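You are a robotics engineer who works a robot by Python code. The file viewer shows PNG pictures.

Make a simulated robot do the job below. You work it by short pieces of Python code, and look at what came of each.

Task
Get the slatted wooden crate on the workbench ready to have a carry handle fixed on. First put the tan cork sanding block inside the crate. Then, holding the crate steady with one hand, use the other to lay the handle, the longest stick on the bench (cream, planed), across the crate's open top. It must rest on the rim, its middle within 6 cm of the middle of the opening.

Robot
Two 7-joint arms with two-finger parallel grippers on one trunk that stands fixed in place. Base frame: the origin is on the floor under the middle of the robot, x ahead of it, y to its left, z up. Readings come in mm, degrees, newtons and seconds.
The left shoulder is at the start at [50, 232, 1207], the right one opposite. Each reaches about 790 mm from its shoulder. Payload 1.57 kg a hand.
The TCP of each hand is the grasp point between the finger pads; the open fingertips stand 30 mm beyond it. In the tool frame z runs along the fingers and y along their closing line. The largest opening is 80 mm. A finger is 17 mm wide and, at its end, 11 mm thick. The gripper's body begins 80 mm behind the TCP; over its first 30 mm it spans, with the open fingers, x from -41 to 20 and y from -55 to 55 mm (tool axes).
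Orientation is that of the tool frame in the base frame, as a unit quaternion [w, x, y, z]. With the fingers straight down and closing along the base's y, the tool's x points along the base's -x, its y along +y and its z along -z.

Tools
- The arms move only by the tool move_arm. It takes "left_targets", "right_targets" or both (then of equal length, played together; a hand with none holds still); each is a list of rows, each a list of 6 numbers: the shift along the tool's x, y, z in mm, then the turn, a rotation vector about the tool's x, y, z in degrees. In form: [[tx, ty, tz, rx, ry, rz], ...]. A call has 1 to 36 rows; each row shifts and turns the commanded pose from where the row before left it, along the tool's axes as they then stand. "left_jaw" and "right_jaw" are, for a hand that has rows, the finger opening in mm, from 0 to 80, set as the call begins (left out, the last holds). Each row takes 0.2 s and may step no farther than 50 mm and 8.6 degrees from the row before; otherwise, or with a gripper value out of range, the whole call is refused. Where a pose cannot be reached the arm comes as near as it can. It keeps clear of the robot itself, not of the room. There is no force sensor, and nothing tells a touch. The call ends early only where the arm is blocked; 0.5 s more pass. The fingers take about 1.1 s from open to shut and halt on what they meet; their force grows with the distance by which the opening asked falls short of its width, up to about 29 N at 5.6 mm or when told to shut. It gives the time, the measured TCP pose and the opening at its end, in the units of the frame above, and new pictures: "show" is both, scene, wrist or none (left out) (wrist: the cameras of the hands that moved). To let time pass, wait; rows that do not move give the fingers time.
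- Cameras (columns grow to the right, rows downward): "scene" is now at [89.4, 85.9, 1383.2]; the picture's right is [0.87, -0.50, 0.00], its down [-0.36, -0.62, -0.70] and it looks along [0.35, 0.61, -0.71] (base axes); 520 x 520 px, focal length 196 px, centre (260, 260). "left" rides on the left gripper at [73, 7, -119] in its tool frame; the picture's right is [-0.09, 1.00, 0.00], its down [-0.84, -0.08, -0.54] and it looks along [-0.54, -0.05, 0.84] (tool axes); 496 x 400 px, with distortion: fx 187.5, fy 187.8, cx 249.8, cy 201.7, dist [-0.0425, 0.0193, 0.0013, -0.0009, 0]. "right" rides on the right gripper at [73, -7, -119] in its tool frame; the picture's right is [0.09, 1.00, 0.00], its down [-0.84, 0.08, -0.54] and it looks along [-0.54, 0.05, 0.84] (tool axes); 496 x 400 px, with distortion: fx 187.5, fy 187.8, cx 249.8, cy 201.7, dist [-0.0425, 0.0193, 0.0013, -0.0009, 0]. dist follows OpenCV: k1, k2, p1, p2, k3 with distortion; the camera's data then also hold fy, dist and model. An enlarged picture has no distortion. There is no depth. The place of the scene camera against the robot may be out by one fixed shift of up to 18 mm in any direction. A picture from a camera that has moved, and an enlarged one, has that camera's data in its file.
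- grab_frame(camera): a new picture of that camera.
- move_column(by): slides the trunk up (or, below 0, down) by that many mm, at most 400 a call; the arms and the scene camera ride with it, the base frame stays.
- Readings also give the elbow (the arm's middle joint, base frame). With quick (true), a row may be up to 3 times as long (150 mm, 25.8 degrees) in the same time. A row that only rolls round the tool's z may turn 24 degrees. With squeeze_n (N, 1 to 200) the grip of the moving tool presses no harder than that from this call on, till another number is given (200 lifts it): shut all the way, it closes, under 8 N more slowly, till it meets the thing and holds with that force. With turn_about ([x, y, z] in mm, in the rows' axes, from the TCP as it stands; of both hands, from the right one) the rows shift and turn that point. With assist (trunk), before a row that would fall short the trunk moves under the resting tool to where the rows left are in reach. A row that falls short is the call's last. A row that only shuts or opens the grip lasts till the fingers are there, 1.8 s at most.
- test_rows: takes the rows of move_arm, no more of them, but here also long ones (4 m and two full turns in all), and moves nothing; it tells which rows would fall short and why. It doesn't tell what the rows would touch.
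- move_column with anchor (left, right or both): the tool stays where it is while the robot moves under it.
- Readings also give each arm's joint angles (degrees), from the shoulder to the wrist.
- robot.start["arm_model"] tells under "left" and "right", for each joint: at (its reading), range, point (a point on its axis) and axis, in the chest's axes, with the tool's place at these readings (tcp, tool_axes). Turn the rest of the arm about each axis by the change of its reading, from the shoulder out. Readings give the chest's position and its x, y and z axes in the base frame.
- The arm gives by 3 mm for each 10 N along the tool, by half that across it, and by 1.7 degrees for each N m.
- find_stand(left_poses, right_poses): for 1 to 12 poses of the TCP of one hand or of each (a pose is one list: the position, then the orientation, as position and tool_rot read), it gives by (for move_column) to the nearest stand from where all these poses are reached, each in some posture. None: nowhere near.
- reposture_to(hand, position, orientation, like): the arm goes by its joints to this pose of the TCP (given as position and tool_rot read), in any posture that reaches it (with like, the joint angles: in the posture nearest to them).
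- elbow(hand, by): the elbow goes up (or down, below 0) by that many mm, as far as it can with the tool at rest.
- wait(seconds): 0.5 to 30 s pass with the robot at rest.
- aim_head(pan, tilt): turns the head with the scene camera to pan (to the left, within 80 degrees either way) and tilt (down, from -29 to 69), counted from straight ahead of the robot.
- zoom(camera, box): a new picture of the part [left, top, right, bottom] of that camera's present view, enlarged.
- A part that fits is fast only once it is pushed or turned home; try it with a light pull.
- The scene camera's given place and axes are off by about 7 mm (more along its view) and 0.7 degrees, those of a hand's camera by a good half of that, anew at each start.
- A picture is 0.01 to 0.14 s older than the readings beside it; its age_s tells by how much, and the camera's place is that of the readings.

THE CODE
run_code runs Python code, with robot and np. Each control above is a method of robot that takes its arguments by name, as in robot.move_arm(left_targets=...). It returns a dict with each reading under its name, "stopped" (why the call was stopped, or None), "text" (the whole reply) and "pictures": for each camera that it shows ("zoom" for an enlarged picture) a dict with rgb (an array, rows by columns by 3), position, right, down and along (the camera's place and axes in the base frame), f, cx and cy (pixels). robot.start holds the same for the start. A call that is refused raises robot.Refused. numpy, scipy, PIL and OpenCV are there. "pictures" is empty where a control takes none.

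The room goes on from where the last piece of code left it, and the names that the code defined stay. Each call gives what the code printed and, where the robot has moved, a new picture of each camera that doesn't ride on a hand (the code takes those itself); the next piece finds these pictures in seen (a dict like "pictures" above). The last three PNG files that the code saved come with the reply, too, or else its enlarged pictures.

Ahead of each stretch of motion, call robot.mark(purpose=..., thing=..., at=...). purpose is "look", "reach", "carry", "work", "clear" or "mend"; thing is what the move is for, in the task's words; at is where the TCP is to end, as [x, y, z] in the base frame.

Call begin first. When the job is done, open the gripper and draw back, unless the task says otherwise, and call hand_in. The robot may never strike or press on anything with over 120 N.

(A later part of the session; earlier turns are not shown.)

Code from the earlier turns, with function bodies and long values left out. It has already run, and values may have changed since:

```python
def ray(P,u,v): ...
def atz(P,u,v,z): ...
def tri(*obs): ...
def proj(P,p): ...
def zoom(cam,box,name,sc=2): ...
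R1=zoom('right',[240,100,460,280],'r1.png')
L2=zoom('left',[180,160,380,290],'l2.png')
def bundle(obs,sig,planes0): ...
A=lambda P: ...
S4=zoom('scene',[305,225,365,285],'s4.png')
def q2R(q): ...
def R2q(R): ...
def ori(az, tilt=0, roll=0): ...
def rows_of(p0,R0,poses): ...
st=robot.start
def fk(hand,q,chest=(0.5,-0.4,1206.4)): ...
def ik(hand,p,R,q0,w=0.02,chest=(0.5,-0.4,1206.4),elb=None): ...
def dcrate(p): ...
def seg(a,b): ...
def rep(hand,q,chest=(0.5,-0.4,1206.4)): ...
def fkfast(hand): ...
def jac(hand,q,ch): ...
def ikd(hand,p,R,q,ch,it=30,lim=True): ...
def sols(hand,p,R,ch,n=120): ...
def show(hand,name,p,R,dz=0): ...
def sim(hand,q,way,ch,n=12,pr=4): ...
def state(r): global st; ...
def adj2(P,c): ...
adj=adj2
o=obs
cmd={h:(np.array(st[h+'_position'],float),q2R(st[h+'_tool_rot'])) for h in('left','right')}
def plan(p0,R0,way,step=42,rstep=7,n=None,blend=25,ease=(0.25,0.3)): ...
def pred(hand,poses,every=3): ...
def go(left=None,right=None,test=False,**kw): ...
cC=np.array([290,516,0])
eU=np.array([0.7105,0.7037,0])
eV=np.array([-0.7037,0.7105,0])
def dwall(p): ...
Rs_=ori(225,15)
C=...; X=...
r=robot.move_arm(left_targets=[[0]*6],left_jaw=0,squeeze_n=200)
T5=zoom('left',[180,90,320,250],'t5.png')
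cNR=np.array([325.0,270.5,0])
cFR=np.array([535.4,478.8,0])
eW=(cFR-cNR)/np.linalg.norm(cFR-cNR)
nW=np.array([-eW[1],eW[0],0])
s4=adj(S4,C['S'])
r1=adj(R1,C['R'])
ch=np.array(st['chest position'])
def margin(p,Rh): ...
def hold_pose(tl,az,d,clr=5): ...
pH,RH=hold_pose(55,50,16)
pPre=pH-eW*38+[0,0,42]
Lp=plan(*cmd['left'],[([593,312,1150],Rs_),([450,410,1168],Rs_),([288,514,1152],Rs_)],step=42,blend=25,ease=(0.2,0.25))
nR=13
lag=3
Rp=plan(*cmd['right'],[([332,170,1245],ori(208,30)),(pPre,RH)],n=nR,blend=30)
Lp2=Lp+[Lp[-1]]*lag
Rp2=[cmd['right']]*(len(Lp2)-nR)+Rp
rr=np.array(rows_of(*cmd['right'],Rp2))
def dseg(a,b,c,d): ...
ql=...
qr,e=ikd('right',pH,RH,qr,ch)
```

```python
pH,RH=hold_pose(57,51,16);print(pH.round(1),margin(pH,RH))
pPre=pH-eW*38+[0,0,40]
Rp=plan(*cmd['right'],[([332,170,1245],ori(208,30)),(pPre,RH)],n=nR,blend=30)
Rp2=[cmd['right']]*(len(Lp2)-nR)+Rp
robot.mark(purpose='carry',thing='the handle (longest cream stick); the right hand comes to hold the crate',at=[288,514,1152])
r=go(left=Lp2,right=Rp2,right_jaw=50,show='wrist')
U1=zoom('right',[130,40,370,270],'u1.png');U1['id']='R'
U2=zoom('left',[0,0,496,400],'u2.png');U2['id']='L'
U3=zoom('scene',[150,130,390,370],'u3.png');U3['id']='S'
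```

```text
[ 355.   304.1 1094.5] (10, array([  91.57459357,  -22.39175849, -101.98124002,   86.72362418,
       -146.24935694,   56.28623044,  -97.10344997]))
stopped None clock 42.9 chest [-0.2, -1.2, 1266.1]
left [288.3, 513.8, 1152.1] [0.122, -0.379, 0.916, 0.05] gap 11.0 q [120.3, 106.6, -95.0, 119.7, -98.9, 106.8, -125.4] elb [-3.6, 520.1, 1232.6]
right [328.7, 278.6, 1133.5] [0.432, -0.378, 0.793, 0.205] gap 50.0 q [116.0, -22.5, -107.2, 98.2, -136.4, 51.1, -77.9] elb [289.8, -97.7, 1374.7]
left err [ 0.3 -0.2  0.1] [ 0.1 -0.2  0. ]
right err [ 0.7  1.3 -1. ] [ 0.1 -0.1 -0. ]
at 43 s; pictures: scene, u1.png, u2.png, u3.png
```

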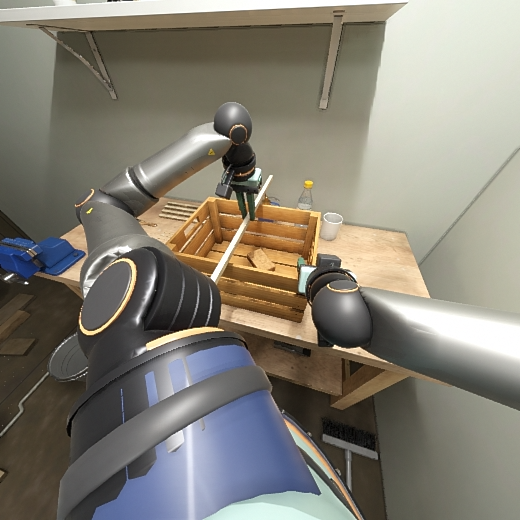

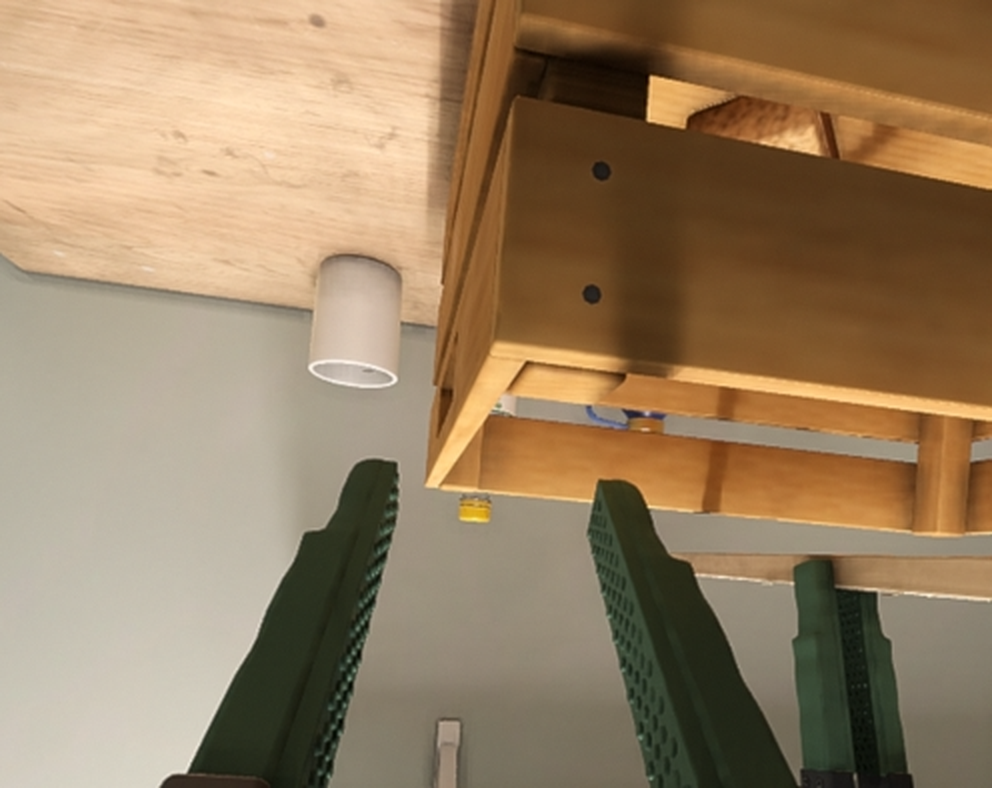

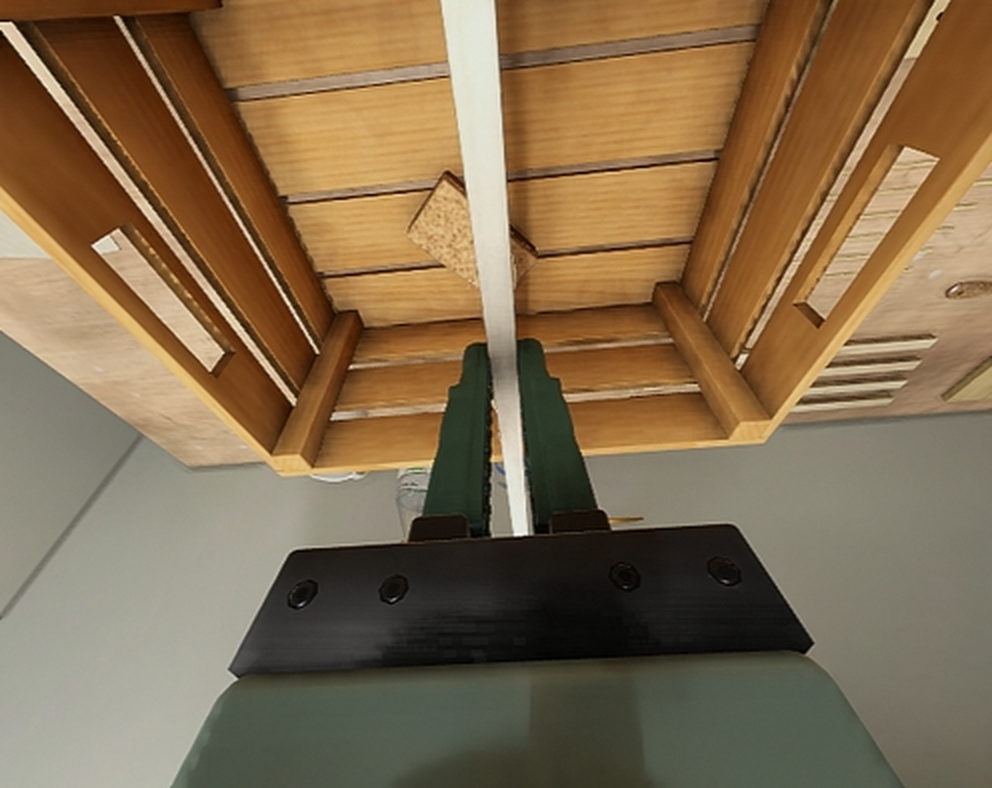

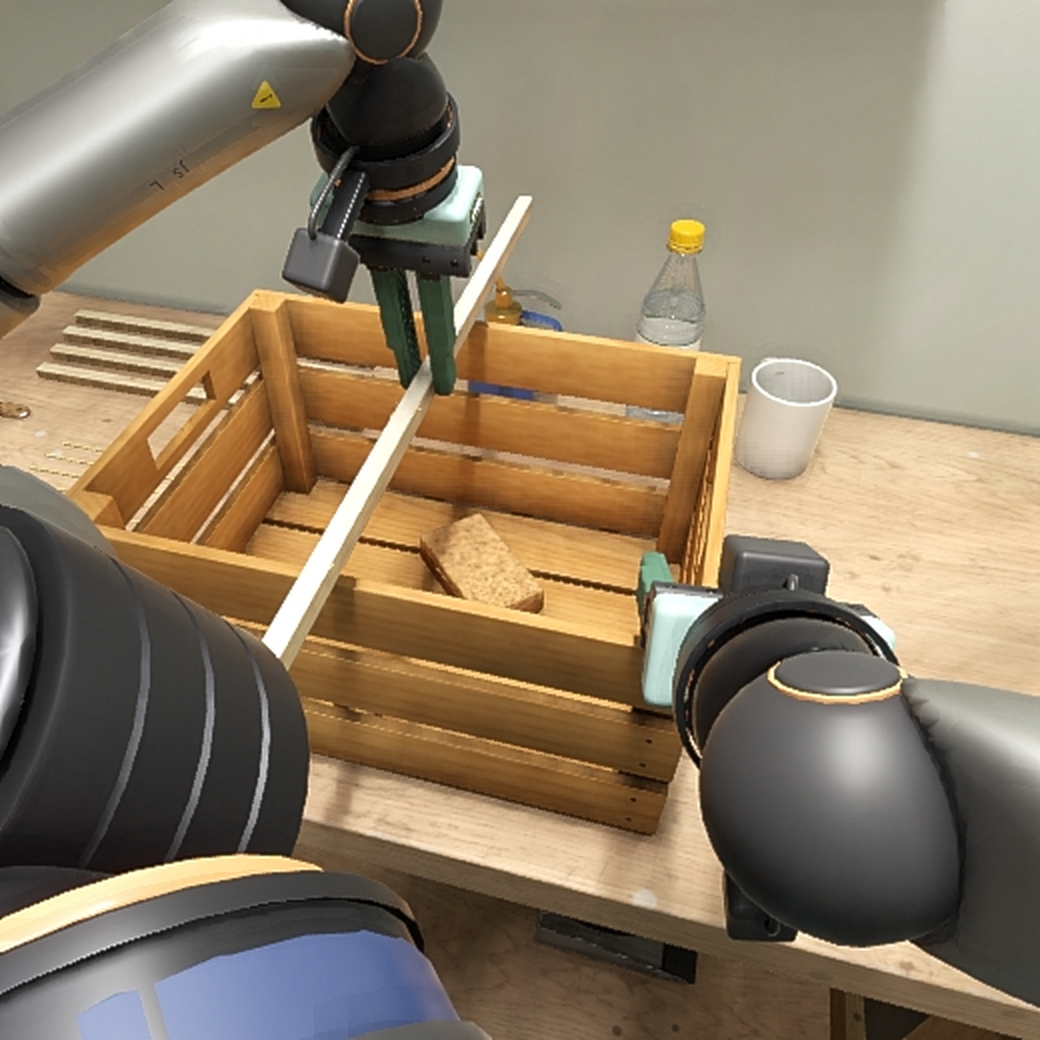

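```python
u1,u2,u3=adj(U1,C['R']),adj(U2,C['L']),adj(U3,C['S'])
for n in('nail','nail2','crate_top_near_right','crate_top_far_right','knot','crate_top_far_left'):print(n,proj(u1,X[n]).round(),proj(u2,X[n]).round(),proj(u3,X[n]).round())
p=np.array(st['right_position']);R=q2R(st['right_tool_rot'])
for y in(-25,25):print([proj(u1,p+R.apply([x,y,30])).round() for x in(8.5,-8.5)])
o['nail'][1].append((U1,592,294));o['nail2'][1].append((U1,602,171));o['knot'][1].append((U1,317,20));o['crate_top_far_right'][1].append((U1,425,487))
o['crate_top_near_right']=('r',[(S4,256,690),(R1,717,211),(L2,331,297),(U1,492,346)])
o['crate_top_far_left'][1].append((U2,765,443))
C,H,X=bundle(o,{'S':(10,.6),'R':(3,.35),'L':(3,.35)},{'b':880,'r':1086,'k':906,'s':894})
u1=adj(U1,C['R'])
for y in(-25,25):print([proj(u1,p+R.apply([x,y,30])).round() for x in(8.5,-8.5)])
```

```text
nail [595. 297.] [-260. -156.] [668. 671.]
nail2 [602. 175.] [-142. -131.] [661. 700.]
crate_top_near_right [501. 343.] [-390. -145.] [709. 662.]
crate_top_far_right [427. 488.] [279. 479.] [742. 359.]
knot [320.  25.] [226. 245.] [769. 663.]
crate_top_far_left [940. 536.] [764. 444.] [255. 290.]
[array([398., 464.]), array([397., 522.])]
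[array([591., 480.]), array([580., 536.])]
S [-7.  -0.3 11.9 -0.1 -0.1 -0.1]
R [ 0.2 -5.7 -0.1  0.   0.1  0.1]
L [-1.  -1.2 -1.9 -0.2  0.1  0.2]
{'b': np.float64(878.6), 'r': np.float64(1086.4), 'k': np.float64(906.0), 's': np.float64(894.1)}
paintspot [299.2 243.2 878.5] [1.1, 1.3, 1.3]
knot [508.  348.6 878.4] [0.9, 0.0, 2.9, 3.3, 0.5, 0.7, 0.6]
crate_bot_near_right [325.7 271.8 892.4] [3.7, 1.5, 1.9]
crate_top_near_right [ 325.2  270.1 1086.5] [5.1, 1.6, 4.5, 1.7]
crate_top_far_right [ 534.9  478.4 1085.9] [1.8, 1.4, 2.7, 0.4]
crate_top_far_left [ 253.3  759.3 1086.5] [1.2, 0.1]
post_fl_inner_top [ 255.8  719.1 1086.8] [2.4, 0.6, 1.5]
post_fl_inner_bot [256.1 719.4 892.6] [2.3, 1.6, 1.6]
nail [ 310.4  283.4 1073.4] [1.3, 0.1, 0.6, 0.1]
nail2 [ 310.5  283.4 1047.2] [0.0, 1.3, 2.3, 0.9]
blk_top_near [515.2 338.5 906. ] [0.8, 0.9, 0.3]
blk_top_right [575.2 336.6 906.2] [4.3, 2.1, 3.1, 4.0, 2.0]
blk_top_far [579.8 443.9 906. ] [1.1, 1.1, 0.5, 0.4]
blk_top_left [518.9 445.6 906.1] [1.9, 2.5, 1.0]
blk_bot_near [516.4 338.6 878.8] [6.1, 2.7, 1.7]
paper_nl [469.5 161.4 878.7] [1.1, 1.7, 1.4]
paper_fl [580.5 267.6 881.8] [0.8, 0.3, 0.3]
paper_nr [576.2  45.3 876.6] [0.3, 0.3]
paper_fr [686.8 152.1 879.4] [1.4, 0.6, 1.0]
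spot2 [639.9  89.2 878.6] [0.9, 0.0, 1.0]
spot3 [805.2 255.5 878.6] [1.3, 1.1, 0.6, 0.1]
spot4 [621.8 399.6 878.6] [0.1, 0.8, 0.4, 1.1, 1.4]
stick_near_top [403.5 123.1 894.1] [0.1, 0.1]
stick_far_top [793.6 512.4 894.1] [0.4, 1.8, 0.8]
[array([392., 469.]), array([392., 528.])]
[array([588., 486.]), array([577., 542.])]
at 43 s; pictures: none, as the robot has not moved
```

```python
robot.mark(purpose='reach',thing='slatted wooden crate (to hold it steady)',at=[round(float(v)) for v in pH])
pH2=pH-nW*0.7
r=go(right=plan(*cmd['right'],[(pH2,RH)],n=4,ease=(0.2,0.5)))
V1=zoom('right',[170,90,330,250],'v1.png');V1['id']='R'
if r and np.linalg.norm(np.array(r['right_position'])-pH2)<4:
    robot.mark(purpose='work',thing='slatted wooden crate (hold it steady)',at=[round(float(v)) for v in pH])
    r=robot.move_arm(right_targets=[[0]*6],right_jaw=0,squeeze_n=22);state(r)
    V2=zoom('right',[170,90,330,250],'v2.png');V2['id']='R'
    V3=zoom('scene',[150,130,390,370],'v3.png');V3['id']='S'
```

```text
stopped None clock 44.0 chest [0.5, -0.3, 1266.3]
left [288.4, 514.0, 1152.5] [0.122, -0.379, 0.916, 0.05] gap 11.0 q [119.8, 106.5, -94.5, 119.6, -98.7, 106.8, -125.3] elb [-4.0, 519.3, 1228.5]
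right [356.4, 304.5, 1093.8] [0.432, -0.377, 0.793, 0.205] gap 50.0 q [97.0, -23.5, -105.4, 86.8, -144.0, 53.3, -91.8] elb [308.9, -97.0, 1292.5]
right err [ 0.9  0.9 -0.7] [ 0.2 -0.1  0.1]
stopped None clock 45.7 chest [0.5, -0.3, 1266.3]
left [288.3, 513.9, 1152.4] [0.122, -0.379, 0.916, 0.05] gap 11.0 q [119.8, 106.5, -94.5, 119.6, -98.7, 106.8, -125.3] elb [-4.0, 519.3, 1228.5]
right [356.5, 304.5, 1093.7] [0.435, -0.37, 0.797, 0.2] gap 12.0 q [97.1, -24.2, -105.4, 86.4, -143.9, 54.8, -91.0] elb [308.1, -92.4, 1291.8]
at 46 s; pictures: scene, v1.png, v2.png, v3.png
```

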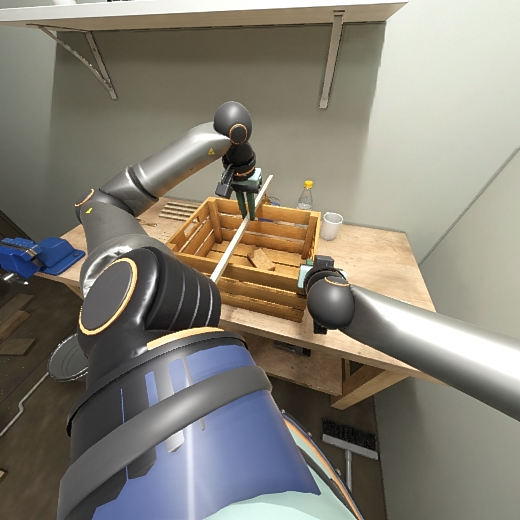

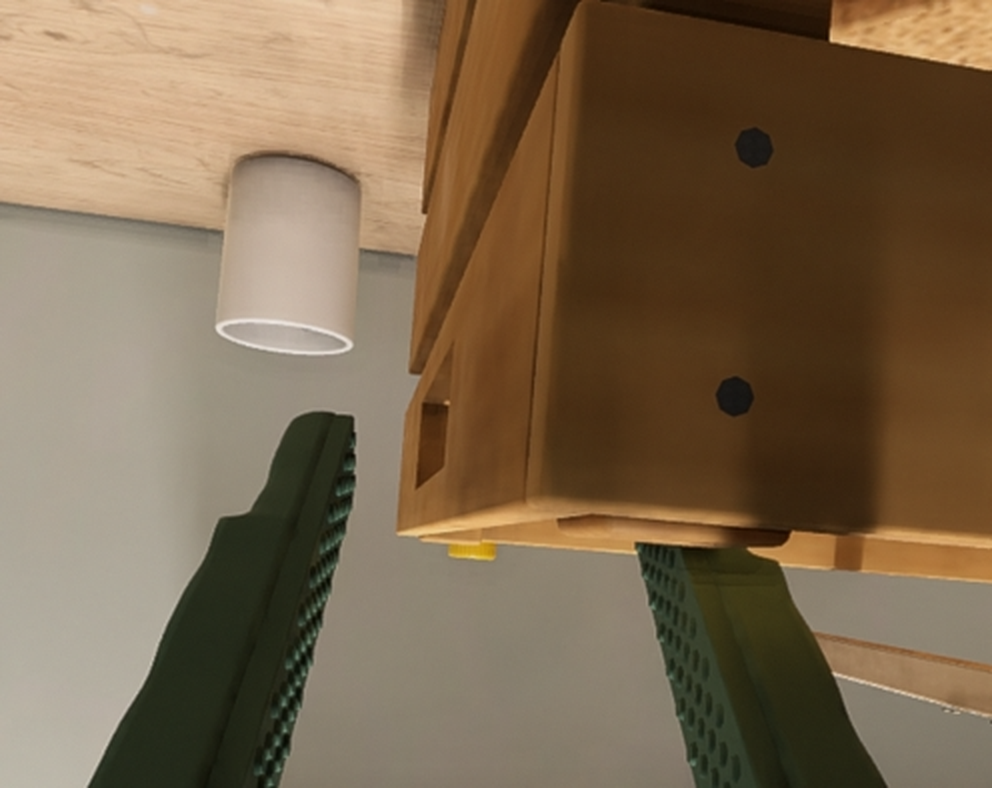

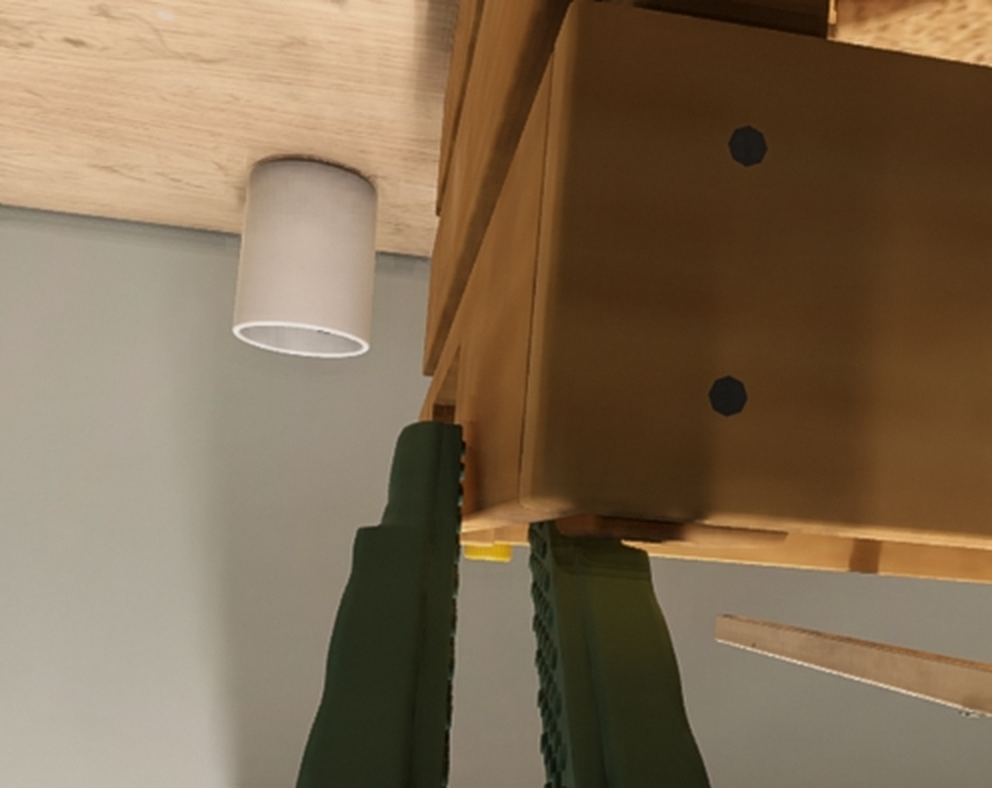

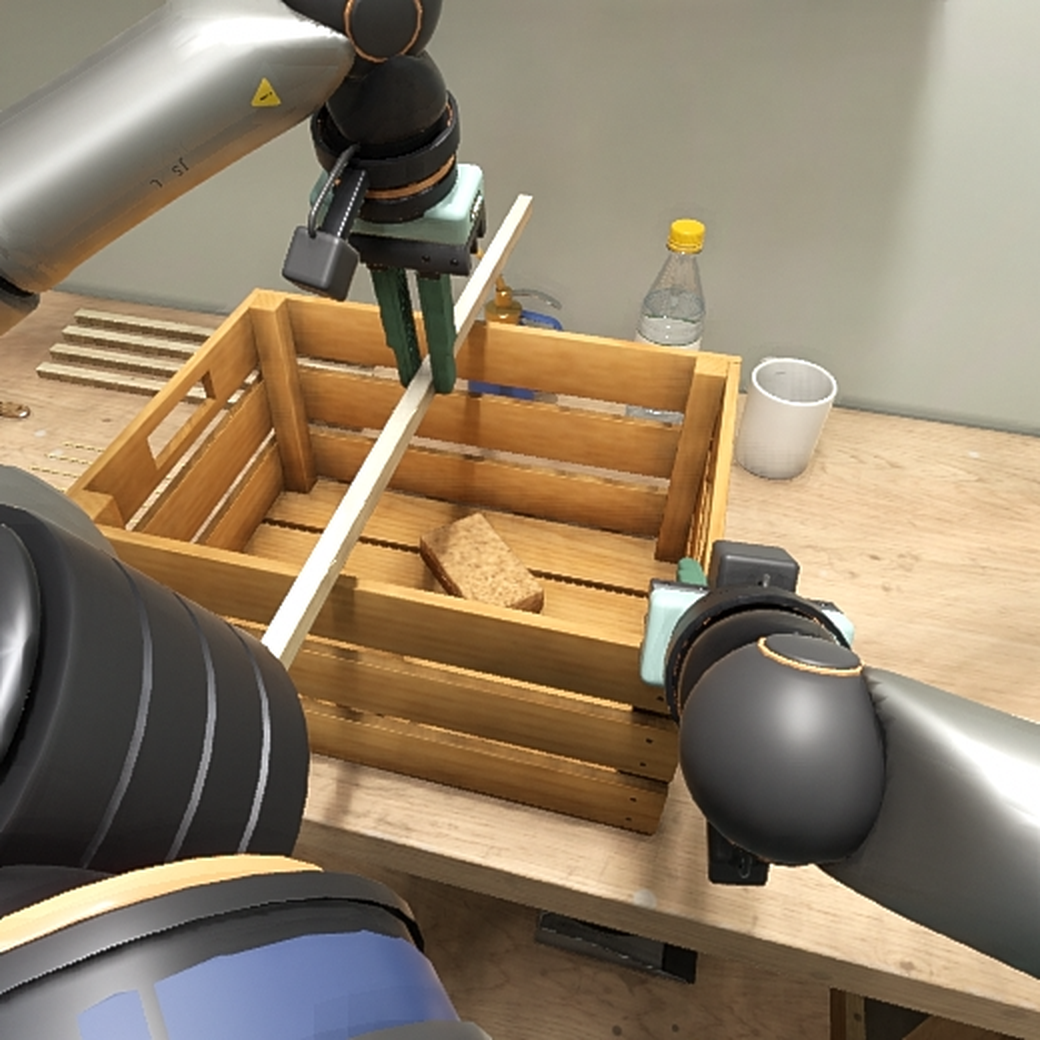

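```python
v2,v3=adj(V2,C['R']),adj(V3,C['S'])
print('far end top right corner',tri((v3,532,196),(v2,716,640)),' bottom',tri((v3,530,210),(v2,716,616)))
pl=np.array(st['left_position']);sm=pl+[6,6,0]
eS=np.array([.7071,.7071,0]);nS=np.array([-.7071,.7071,0])
def onplane(P,u,v,off):
    o_,d=ray(P,u,v);t=((sm+nS*off-o_)@nS)/(d@nS);q=o_+d*t;return round((q-sm)@eS,1),round(q[2],1)
W1=zoom('right',[250,150,496,300],'w1.png');W1['id']='R';w1=adj(W1,C['R'])
print([onplane(v2,*uv,-6) for uv in[(716,616),(716,640),(990,667),(990,716)]])
```

```text
far end top right corner (array([ 497.1,  715.4, 1130.4]), [0.3, 0.3])  bottom (array([ 499.9,  720.7, 1115.9]), [1.0, 1.0])
[(np.float64(283.2), np.float64(1116.1)), (np.float64(280.2), np.float64(1130.4)), (np.float64(35.6), np.float64(1114.7)), (np.float64(33.7), np.float64(1130.9))]
at 46 s; pictures: w1.png
```

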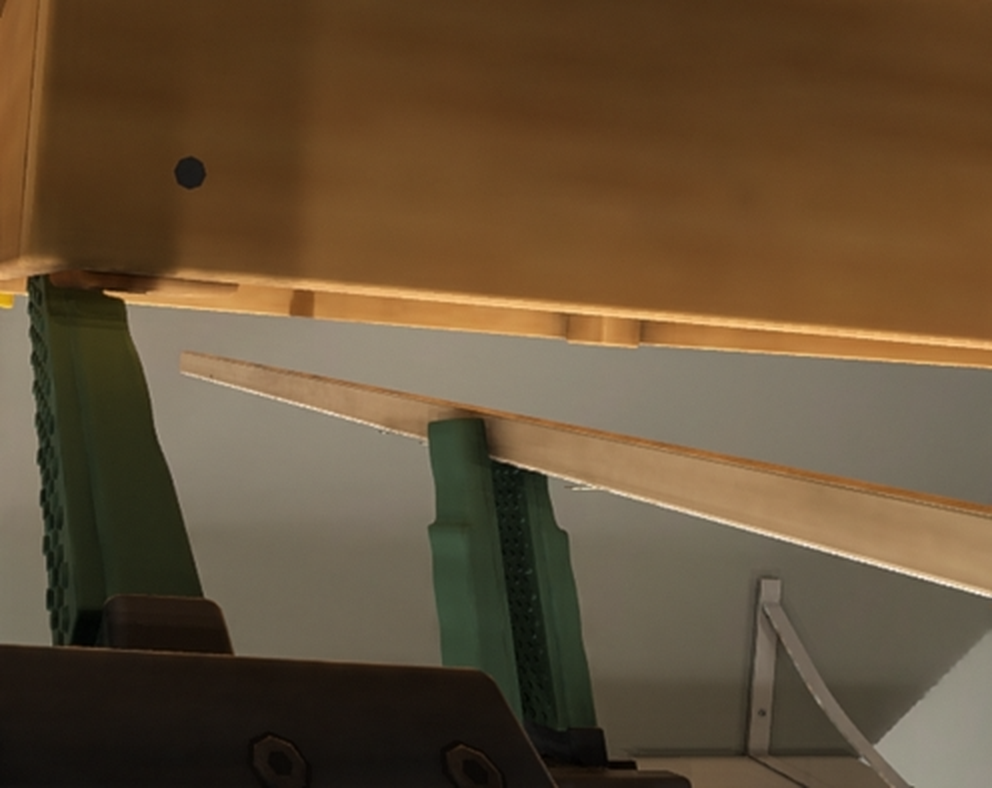

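```python
print([onplane(w1,*uv,-6) for uv in[(182,353),(182,374),(560,434),(560,478),(990,517),(990,596)]])
def onU(P,u,v,uu):
    o_,d=ray(P,u,v);t=((cC+eU*uu-o_)@eU)/(d@eU);q=o_+d*t;return round((q-cC)@eV,1),round(q[2],1)
print('far rim',[onU(w1,*uv,139) for uv in[(140,306),(300,317),(560,338)]],'near rim',[onU(w1,*uv,-148) for uv in[(400,288),(700,313),(985,339)]])
print('finger tip',onplane(w1,455,419,-17),(pl+q2R(st['left_tool_rot']).apply([0,0,30])).round(1))
```

```text
[(np.float64(280.1), np.float64(1116.2)), (np.float64(276.9), np.float64(1131.4)), (np.float64(-37.8), np.float64(1117.7)), (np.float64(-39.0), np.float64(1131.3)), (np.float64(-130.9), np.float64(1116.4)), (np.float64(-131.7), np.float64(1131.2))]
far rim [(np.float64(-89.0), np.float64(1086.0)), (np.float64(1.5), np.float64(1084.9)), (np.float64(161.5), np.float64(1084.9))] near rim [(np.float64(-149.4), np.float64(1084.5)), (np.float64(-102.6), np.float64(1084.2)), (np.float64(-52.2), np.float64(1084.3))]
finger tip (np.float64(-6.7), np.float64(1118.7)) [ 293.9  519.4 1123.4]
at 46 s; pictures: none, as the robot has not moved
```

```python
robot.mark(purpose='carry',thing='the handle, onto the crate rim',at=[285,511,1119])
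r=go(left=plan(*cmd['left'],[([285,510.5,1119.0],Rs_)],n=5,ease=(0.15,0.7)))
W2=zoom('right',[250,150,496,300],'w2.png');W2['id']='R'
W3=zoom('scene',[190,165,300,295],'w3.png');W3['id']='S'
```

```text
stopped None clock 46.9 chest [-0.5, 0.3, 1266.1]
left [286.0, 509.9, 1123.9] [0.123, -0.379, 0.916, 0.051] gap 11.0 q [119.6, 109.4, -99.7, 122.3, -101.6, 102.3, -124.7] elb [-18.5, 516.2, 1226.4]
right [356.5, 304.5, 1093.7] [0.434, -0.37, 0.797, 0.199] gap 11.9 q [96.9, -24.3, -105.5, 86.2, -144.0, 54.6, -91.0] elb [310.3, -94.3, 1291.8]
left err [ 1.  -0.6  4.9] [ 0.  -0.3  0. ]
at 47 s; pictures: scene, w2.png, w3.png
```

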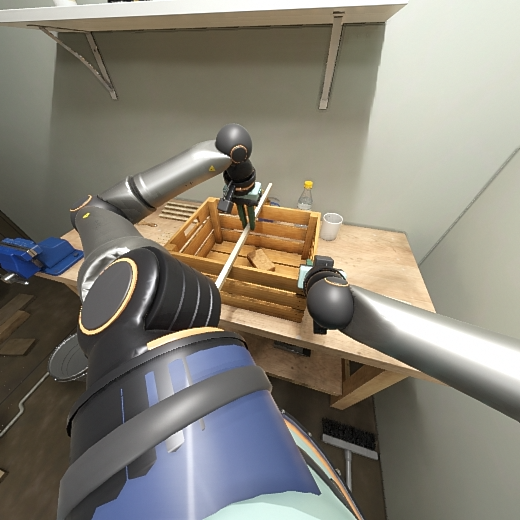

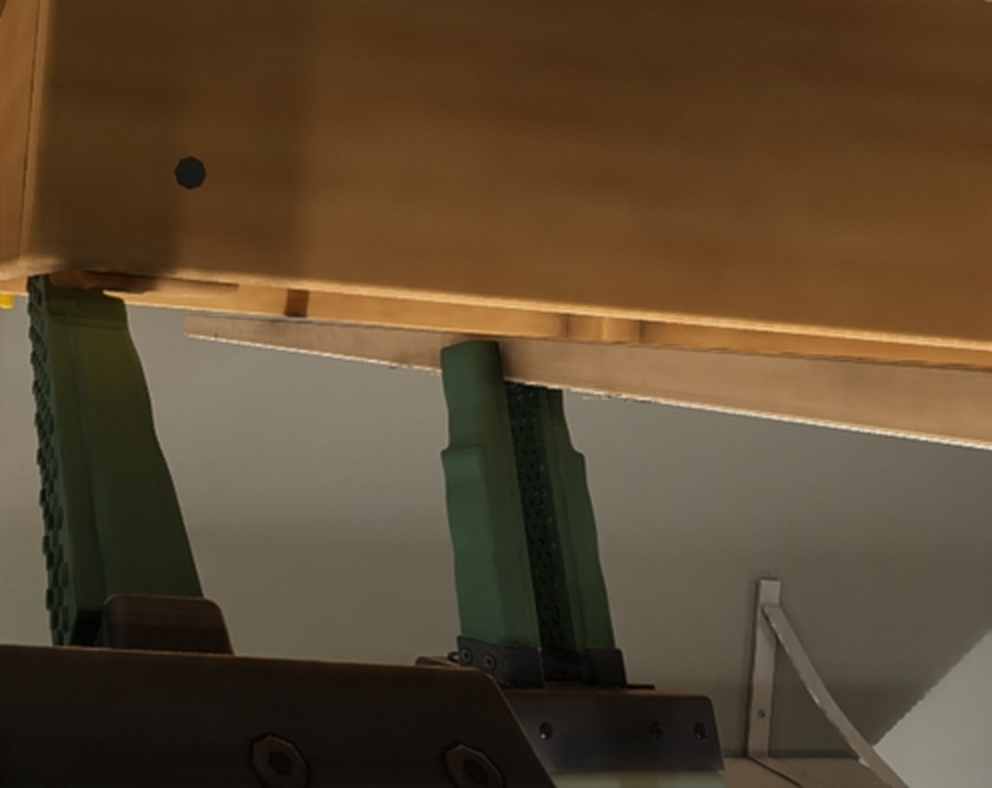

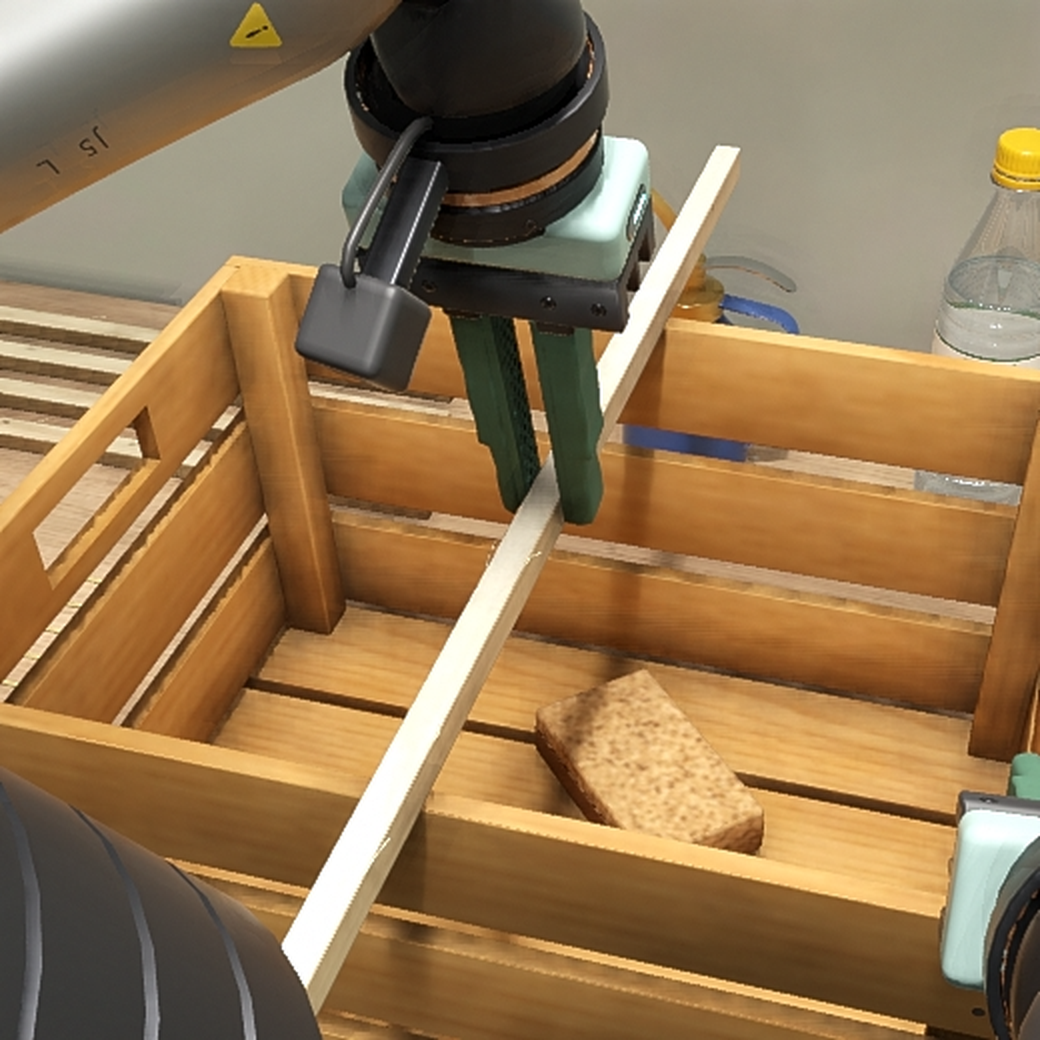

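```python
g=robot.grab_frame(camera='right');print(g['text'])
W4=zoom('right',[285,175,365,225],'w4.png');W4['id']='R'
W5=zoom('right',[416,190,496,250],'w5.png');W5['id']='R'
pl=np.array(st['left_position']);sm=pl+[6,6,0];w2=adj(W2,C['R'])
print([onplane(w2,*uv,-6) for uv in[(184,317),(184,336),(600,345),(600,393),(990,368),(990,448)]])
```

```text
taken
[(np.float64(282.7), np.float64(1089.5)), (np.float64(279.8), np.float64(1103.3)), (np.float64(-45.8), np.float64(1088.8)), (np.float64(-46.9), np.float64(1103.0)), (np.float64(-125.8), np.float64(1088.0)), (np.float64(-126.6), np.float64(1103.2))]
at 47 s; pictures: w4.png, w5.png
```

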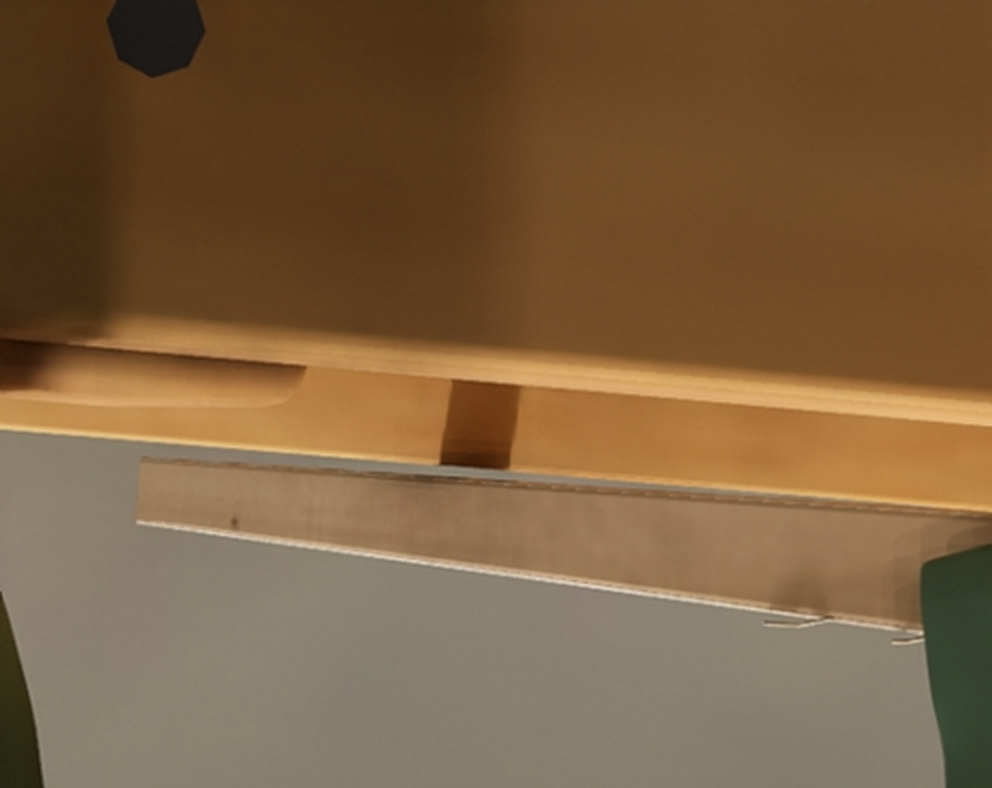

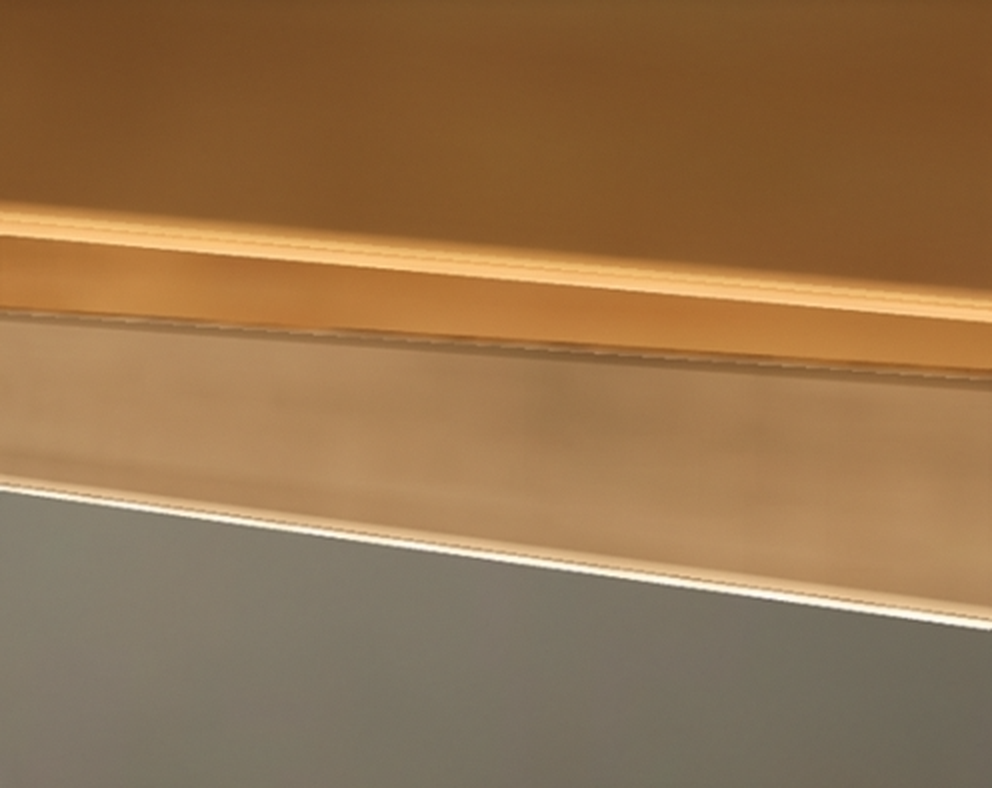

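```python
r=go(left=plan(*cmd['left'],[([285,510.5,1115.0],Rs_)],n=2))
W4=zoom('right',[285,175,365,225],'w4.png');W4['id']='R'
W2=zoom('right',[250,150,496,300],'w2.png');W2['id']='R'
W3=zoom('scene',[190,165,300,295],'w3.png');W3['id']='S'
```

```text
stopped None clock 47.5 chest [-1.4, -1.1, 1268.0]
left [285.9, 509.8, 1123.7] [0.127, -0.379, 0.915, 0.053] gap 11.0 q [119.4, 109.5, -99.7, 122.5, -101.9, 102.0, -124.7] elb [-16.8, 514.4, 1224.0]
right [356.5, 304.5, 1093.7] [0.434, -0.369, 0.797, 0.199] gap 11.9 q [96.9, -24.4, -105.6, 86.0, -143.9, 54.5, -91.1] elb [310.3, -94.3, 1291.8]
left err [ 0.9 -0.7  8.7] [-0.  -0.8  0. ]
at 48 s; pictures: scene, w4.png, w2.png, w3.png
```

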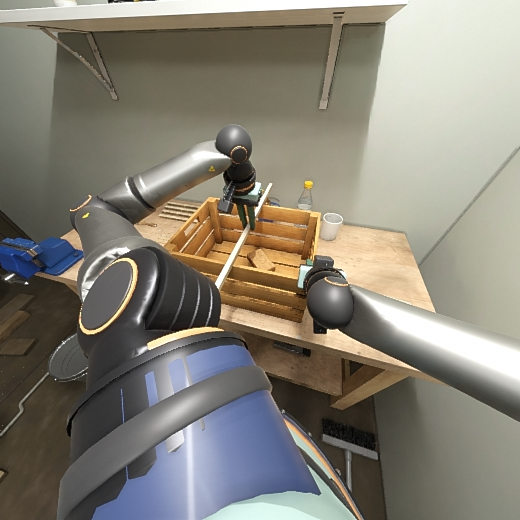

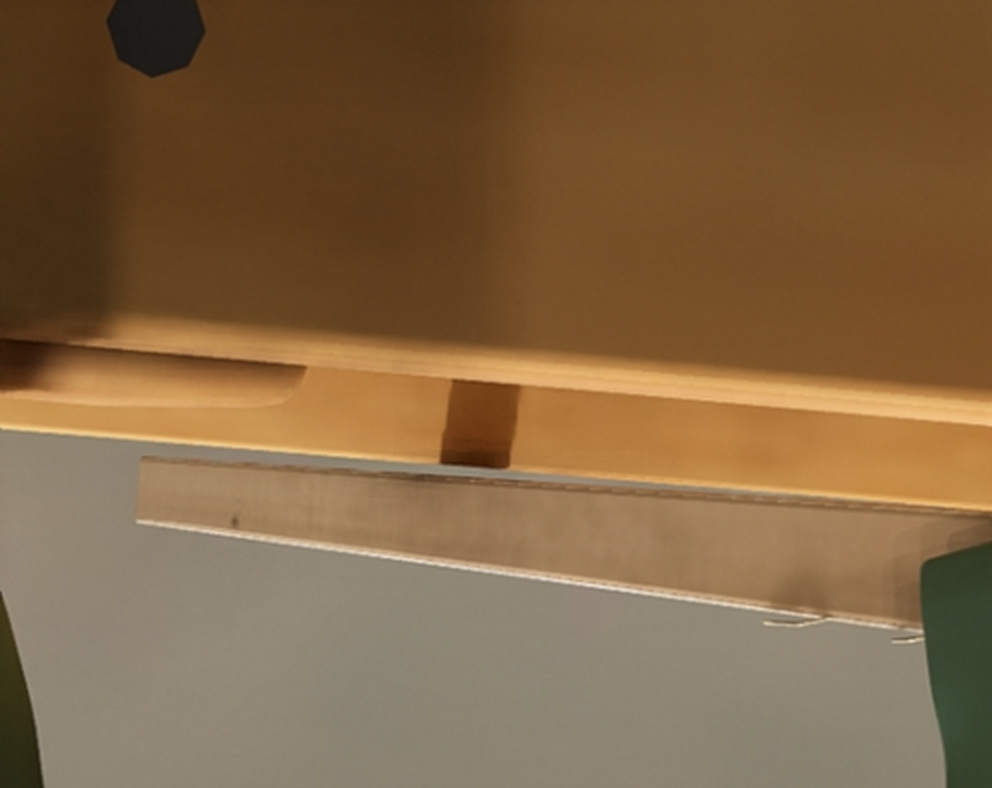

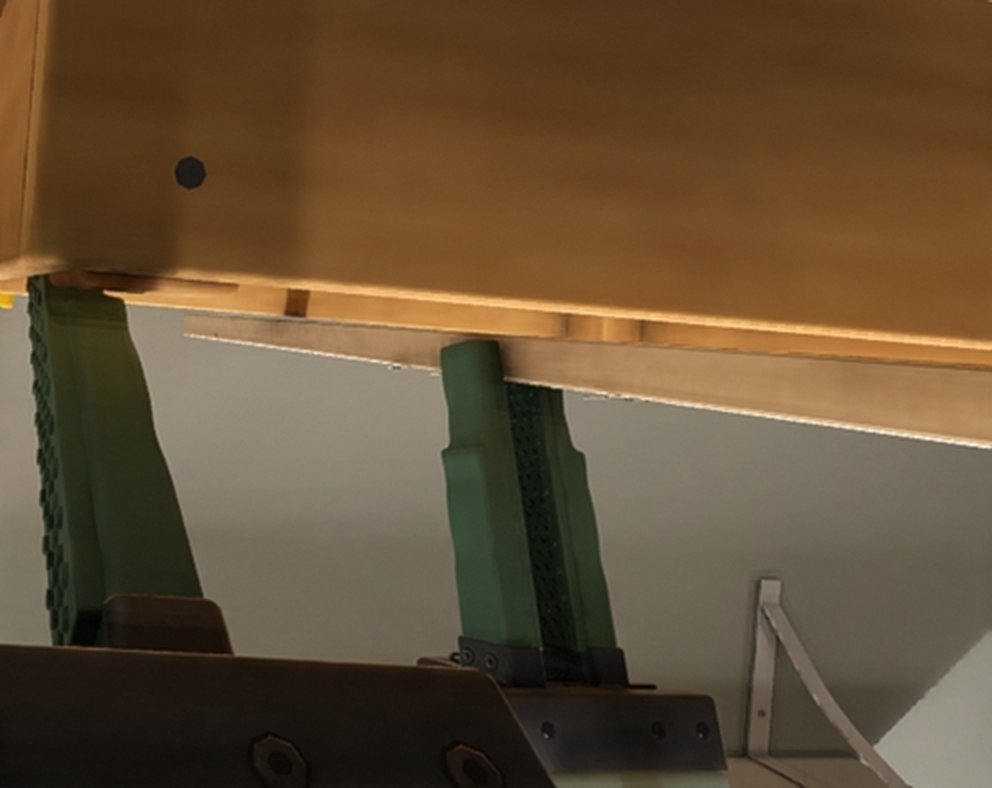

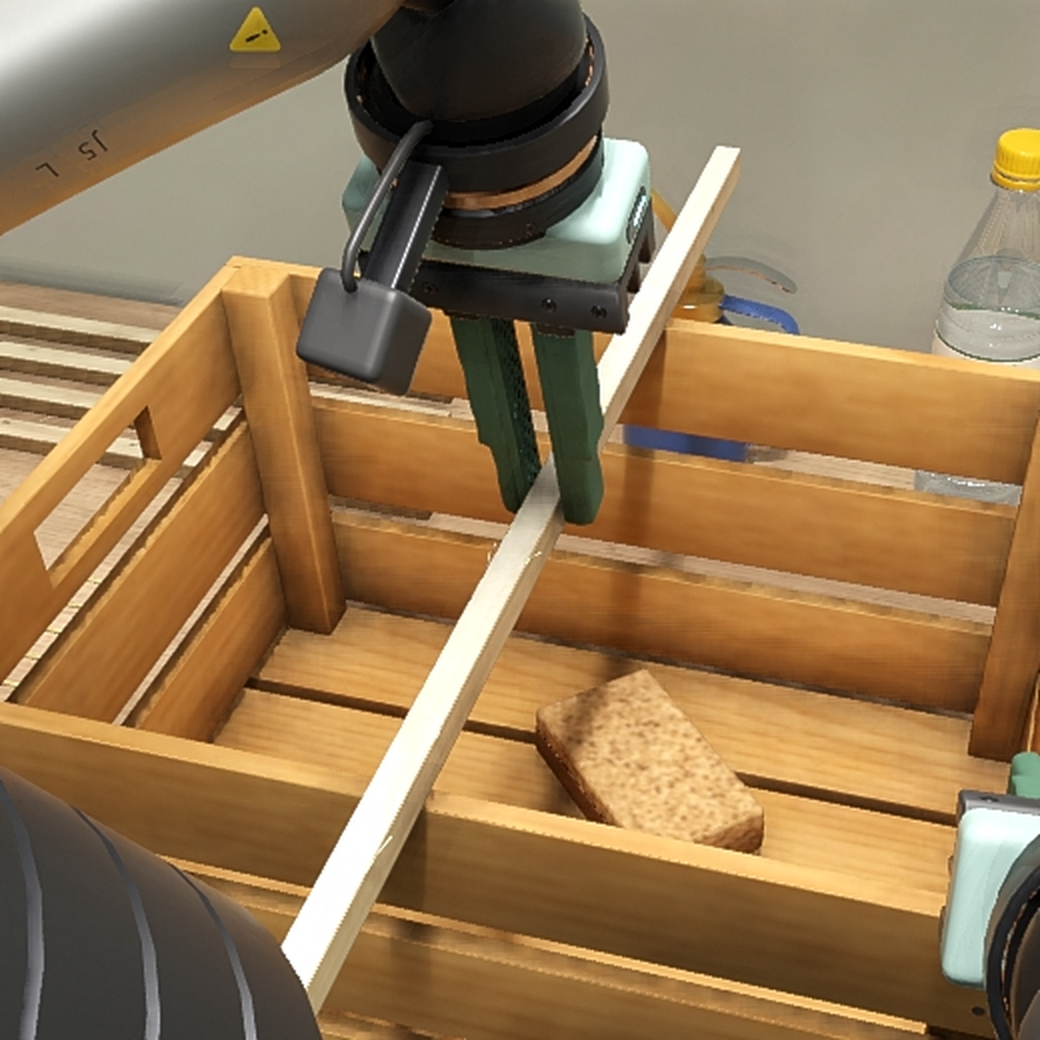

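```python
up=plan(np.array([285,510.5,1122.5]),Rs_,[([285,510.5,1165],Rs_),([318,490,1245],ori(225,-8))],step=40,blend=15)
pred('left',up,1)
robot.mark(purpose='clear',thing='the handle',at=[318,490,1245])
r=go(left=[(np.array([285,510.5,1122.5]),Rs_)])
r=robot.move_arm(left_targets=[[0]*6],left_jaw=55);state(r)
if r['left_finger_gap']>45:
    r=go(left=up)
Y1=zoom('scene',[160,150,340,330],'y1.png');Y1['id']='S'
Y2=zoom('left',[0,0,496,400],'y2.png');Y2['id']='L'
```

```text
0 0.0 q[ 121  108  -97  121 -100  105 -125] tcp[ 285.  510. 1141.] elb[ -11.  518. 1230.] wr[ 247.  472. 1344.] up159 fore159 hand174 cam156
1 0.0 q[ 122  103  -94  117  -96  111 -125] tcp[ 288.  508. 1171.] elb[   8.  522. 1241.] wr[ 256.  476. 1376.] up163 fore163 hand201 cam190
2 0.0 q[ 112   97  -83  109  -89  115 -124] tcp[ 297.  503. 1194.] elb[  33.  526. 1264.] wr[ 280.  486. 1403.] up182 fore182 hand227 cam225
3 0.0 q[  32   96   -5  100  -80  115 -125] tcp[ 306.  497. 1217.] elb[  50.  524. 1303.] wr[ 306.  497. 1427.] up218 fore219 hand253 cam260
4 0.0 q[   4  103   18   92  -71  114 -127] tcp[ 314.  492. 1236.] elb[  63.  517. 1341.] wr[ 329.  506. 1445.] up246 fore257 hand266 cam288
5 0.0 q[  -1  107   19   88  -66  113 -129] tcp[ 318.  490. 1245.] elb[  69.  511. 1360.] wr[ 339.  511. 1453.] up257 fore276 hand271 cam301
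stopped None clock 48.0 chest [0.0, -0.9, 1265.3]
left [286.1, 509.8, 1123.8] [0.125, -0.38, 0.915, 0.051] gap 11.0 q [119.3, 109.5, -99.3, 122.7, -101.8, 102.1, -124.5] elb [-16.8, 514.4, 1224.0]
right [356.5, 304.5, 1093.7] [0.435, -0.37, 0.796, 0.199] gap 11.9 q [97.0, -24.2, -105.5, 86.3, -143.9, 54.7, -91.0] elb [308.3, -93.8, 1291.6]
left err [ 1.1 -0.7  1.3] [ 0.1 -0.5 -0.1]
stopped None clock 49.0 chest [0.1, -0.8, 1265.6]
left [285.2, 509.9, 1121.7] [0.117, -0.38, 0.916, 0.051] gap 54.7 q [119.0, 109.0, -99.4, 121.9, -101.3, 102.4, -124.6] elb [-17.3, 518.9, 1226.2]
right [356.5, 304.5, 1093.7] [0.435, -0.37, 0.796, 0.199] gap 11.9 q [97.0, -24.2, -105.5, 86.4, -144.0, 54.7, -91.0] elb [308.3, -93.8, 1291.6]
stopped None clock 51.9 chest [-0.5, 0.3, 1269.8]
left [320.0, 489.8, 1245.2] [-0.066, -0.383, 0.921, -0.029] gap 54.7 q [1.4, 108.5, 15.0, 88.8, -64.3, 111.1, -129.1] elb [67.0, 510.9, 1367.9]
right [356.5, 304.5, 1093.7] [0.435, -0.37, 0.796, 0.199] gap 11.9 q [95.8, -24.2, -105.4, 86.2, -144.8, 55.1, -91.4] elb [310.6, -94.4, 1289.5]
left err [ 2.  -0.2  0.2] [ 0.2  0.3 -0.1]
at 52 s; pictures: scene, y1.png, y2.png
```

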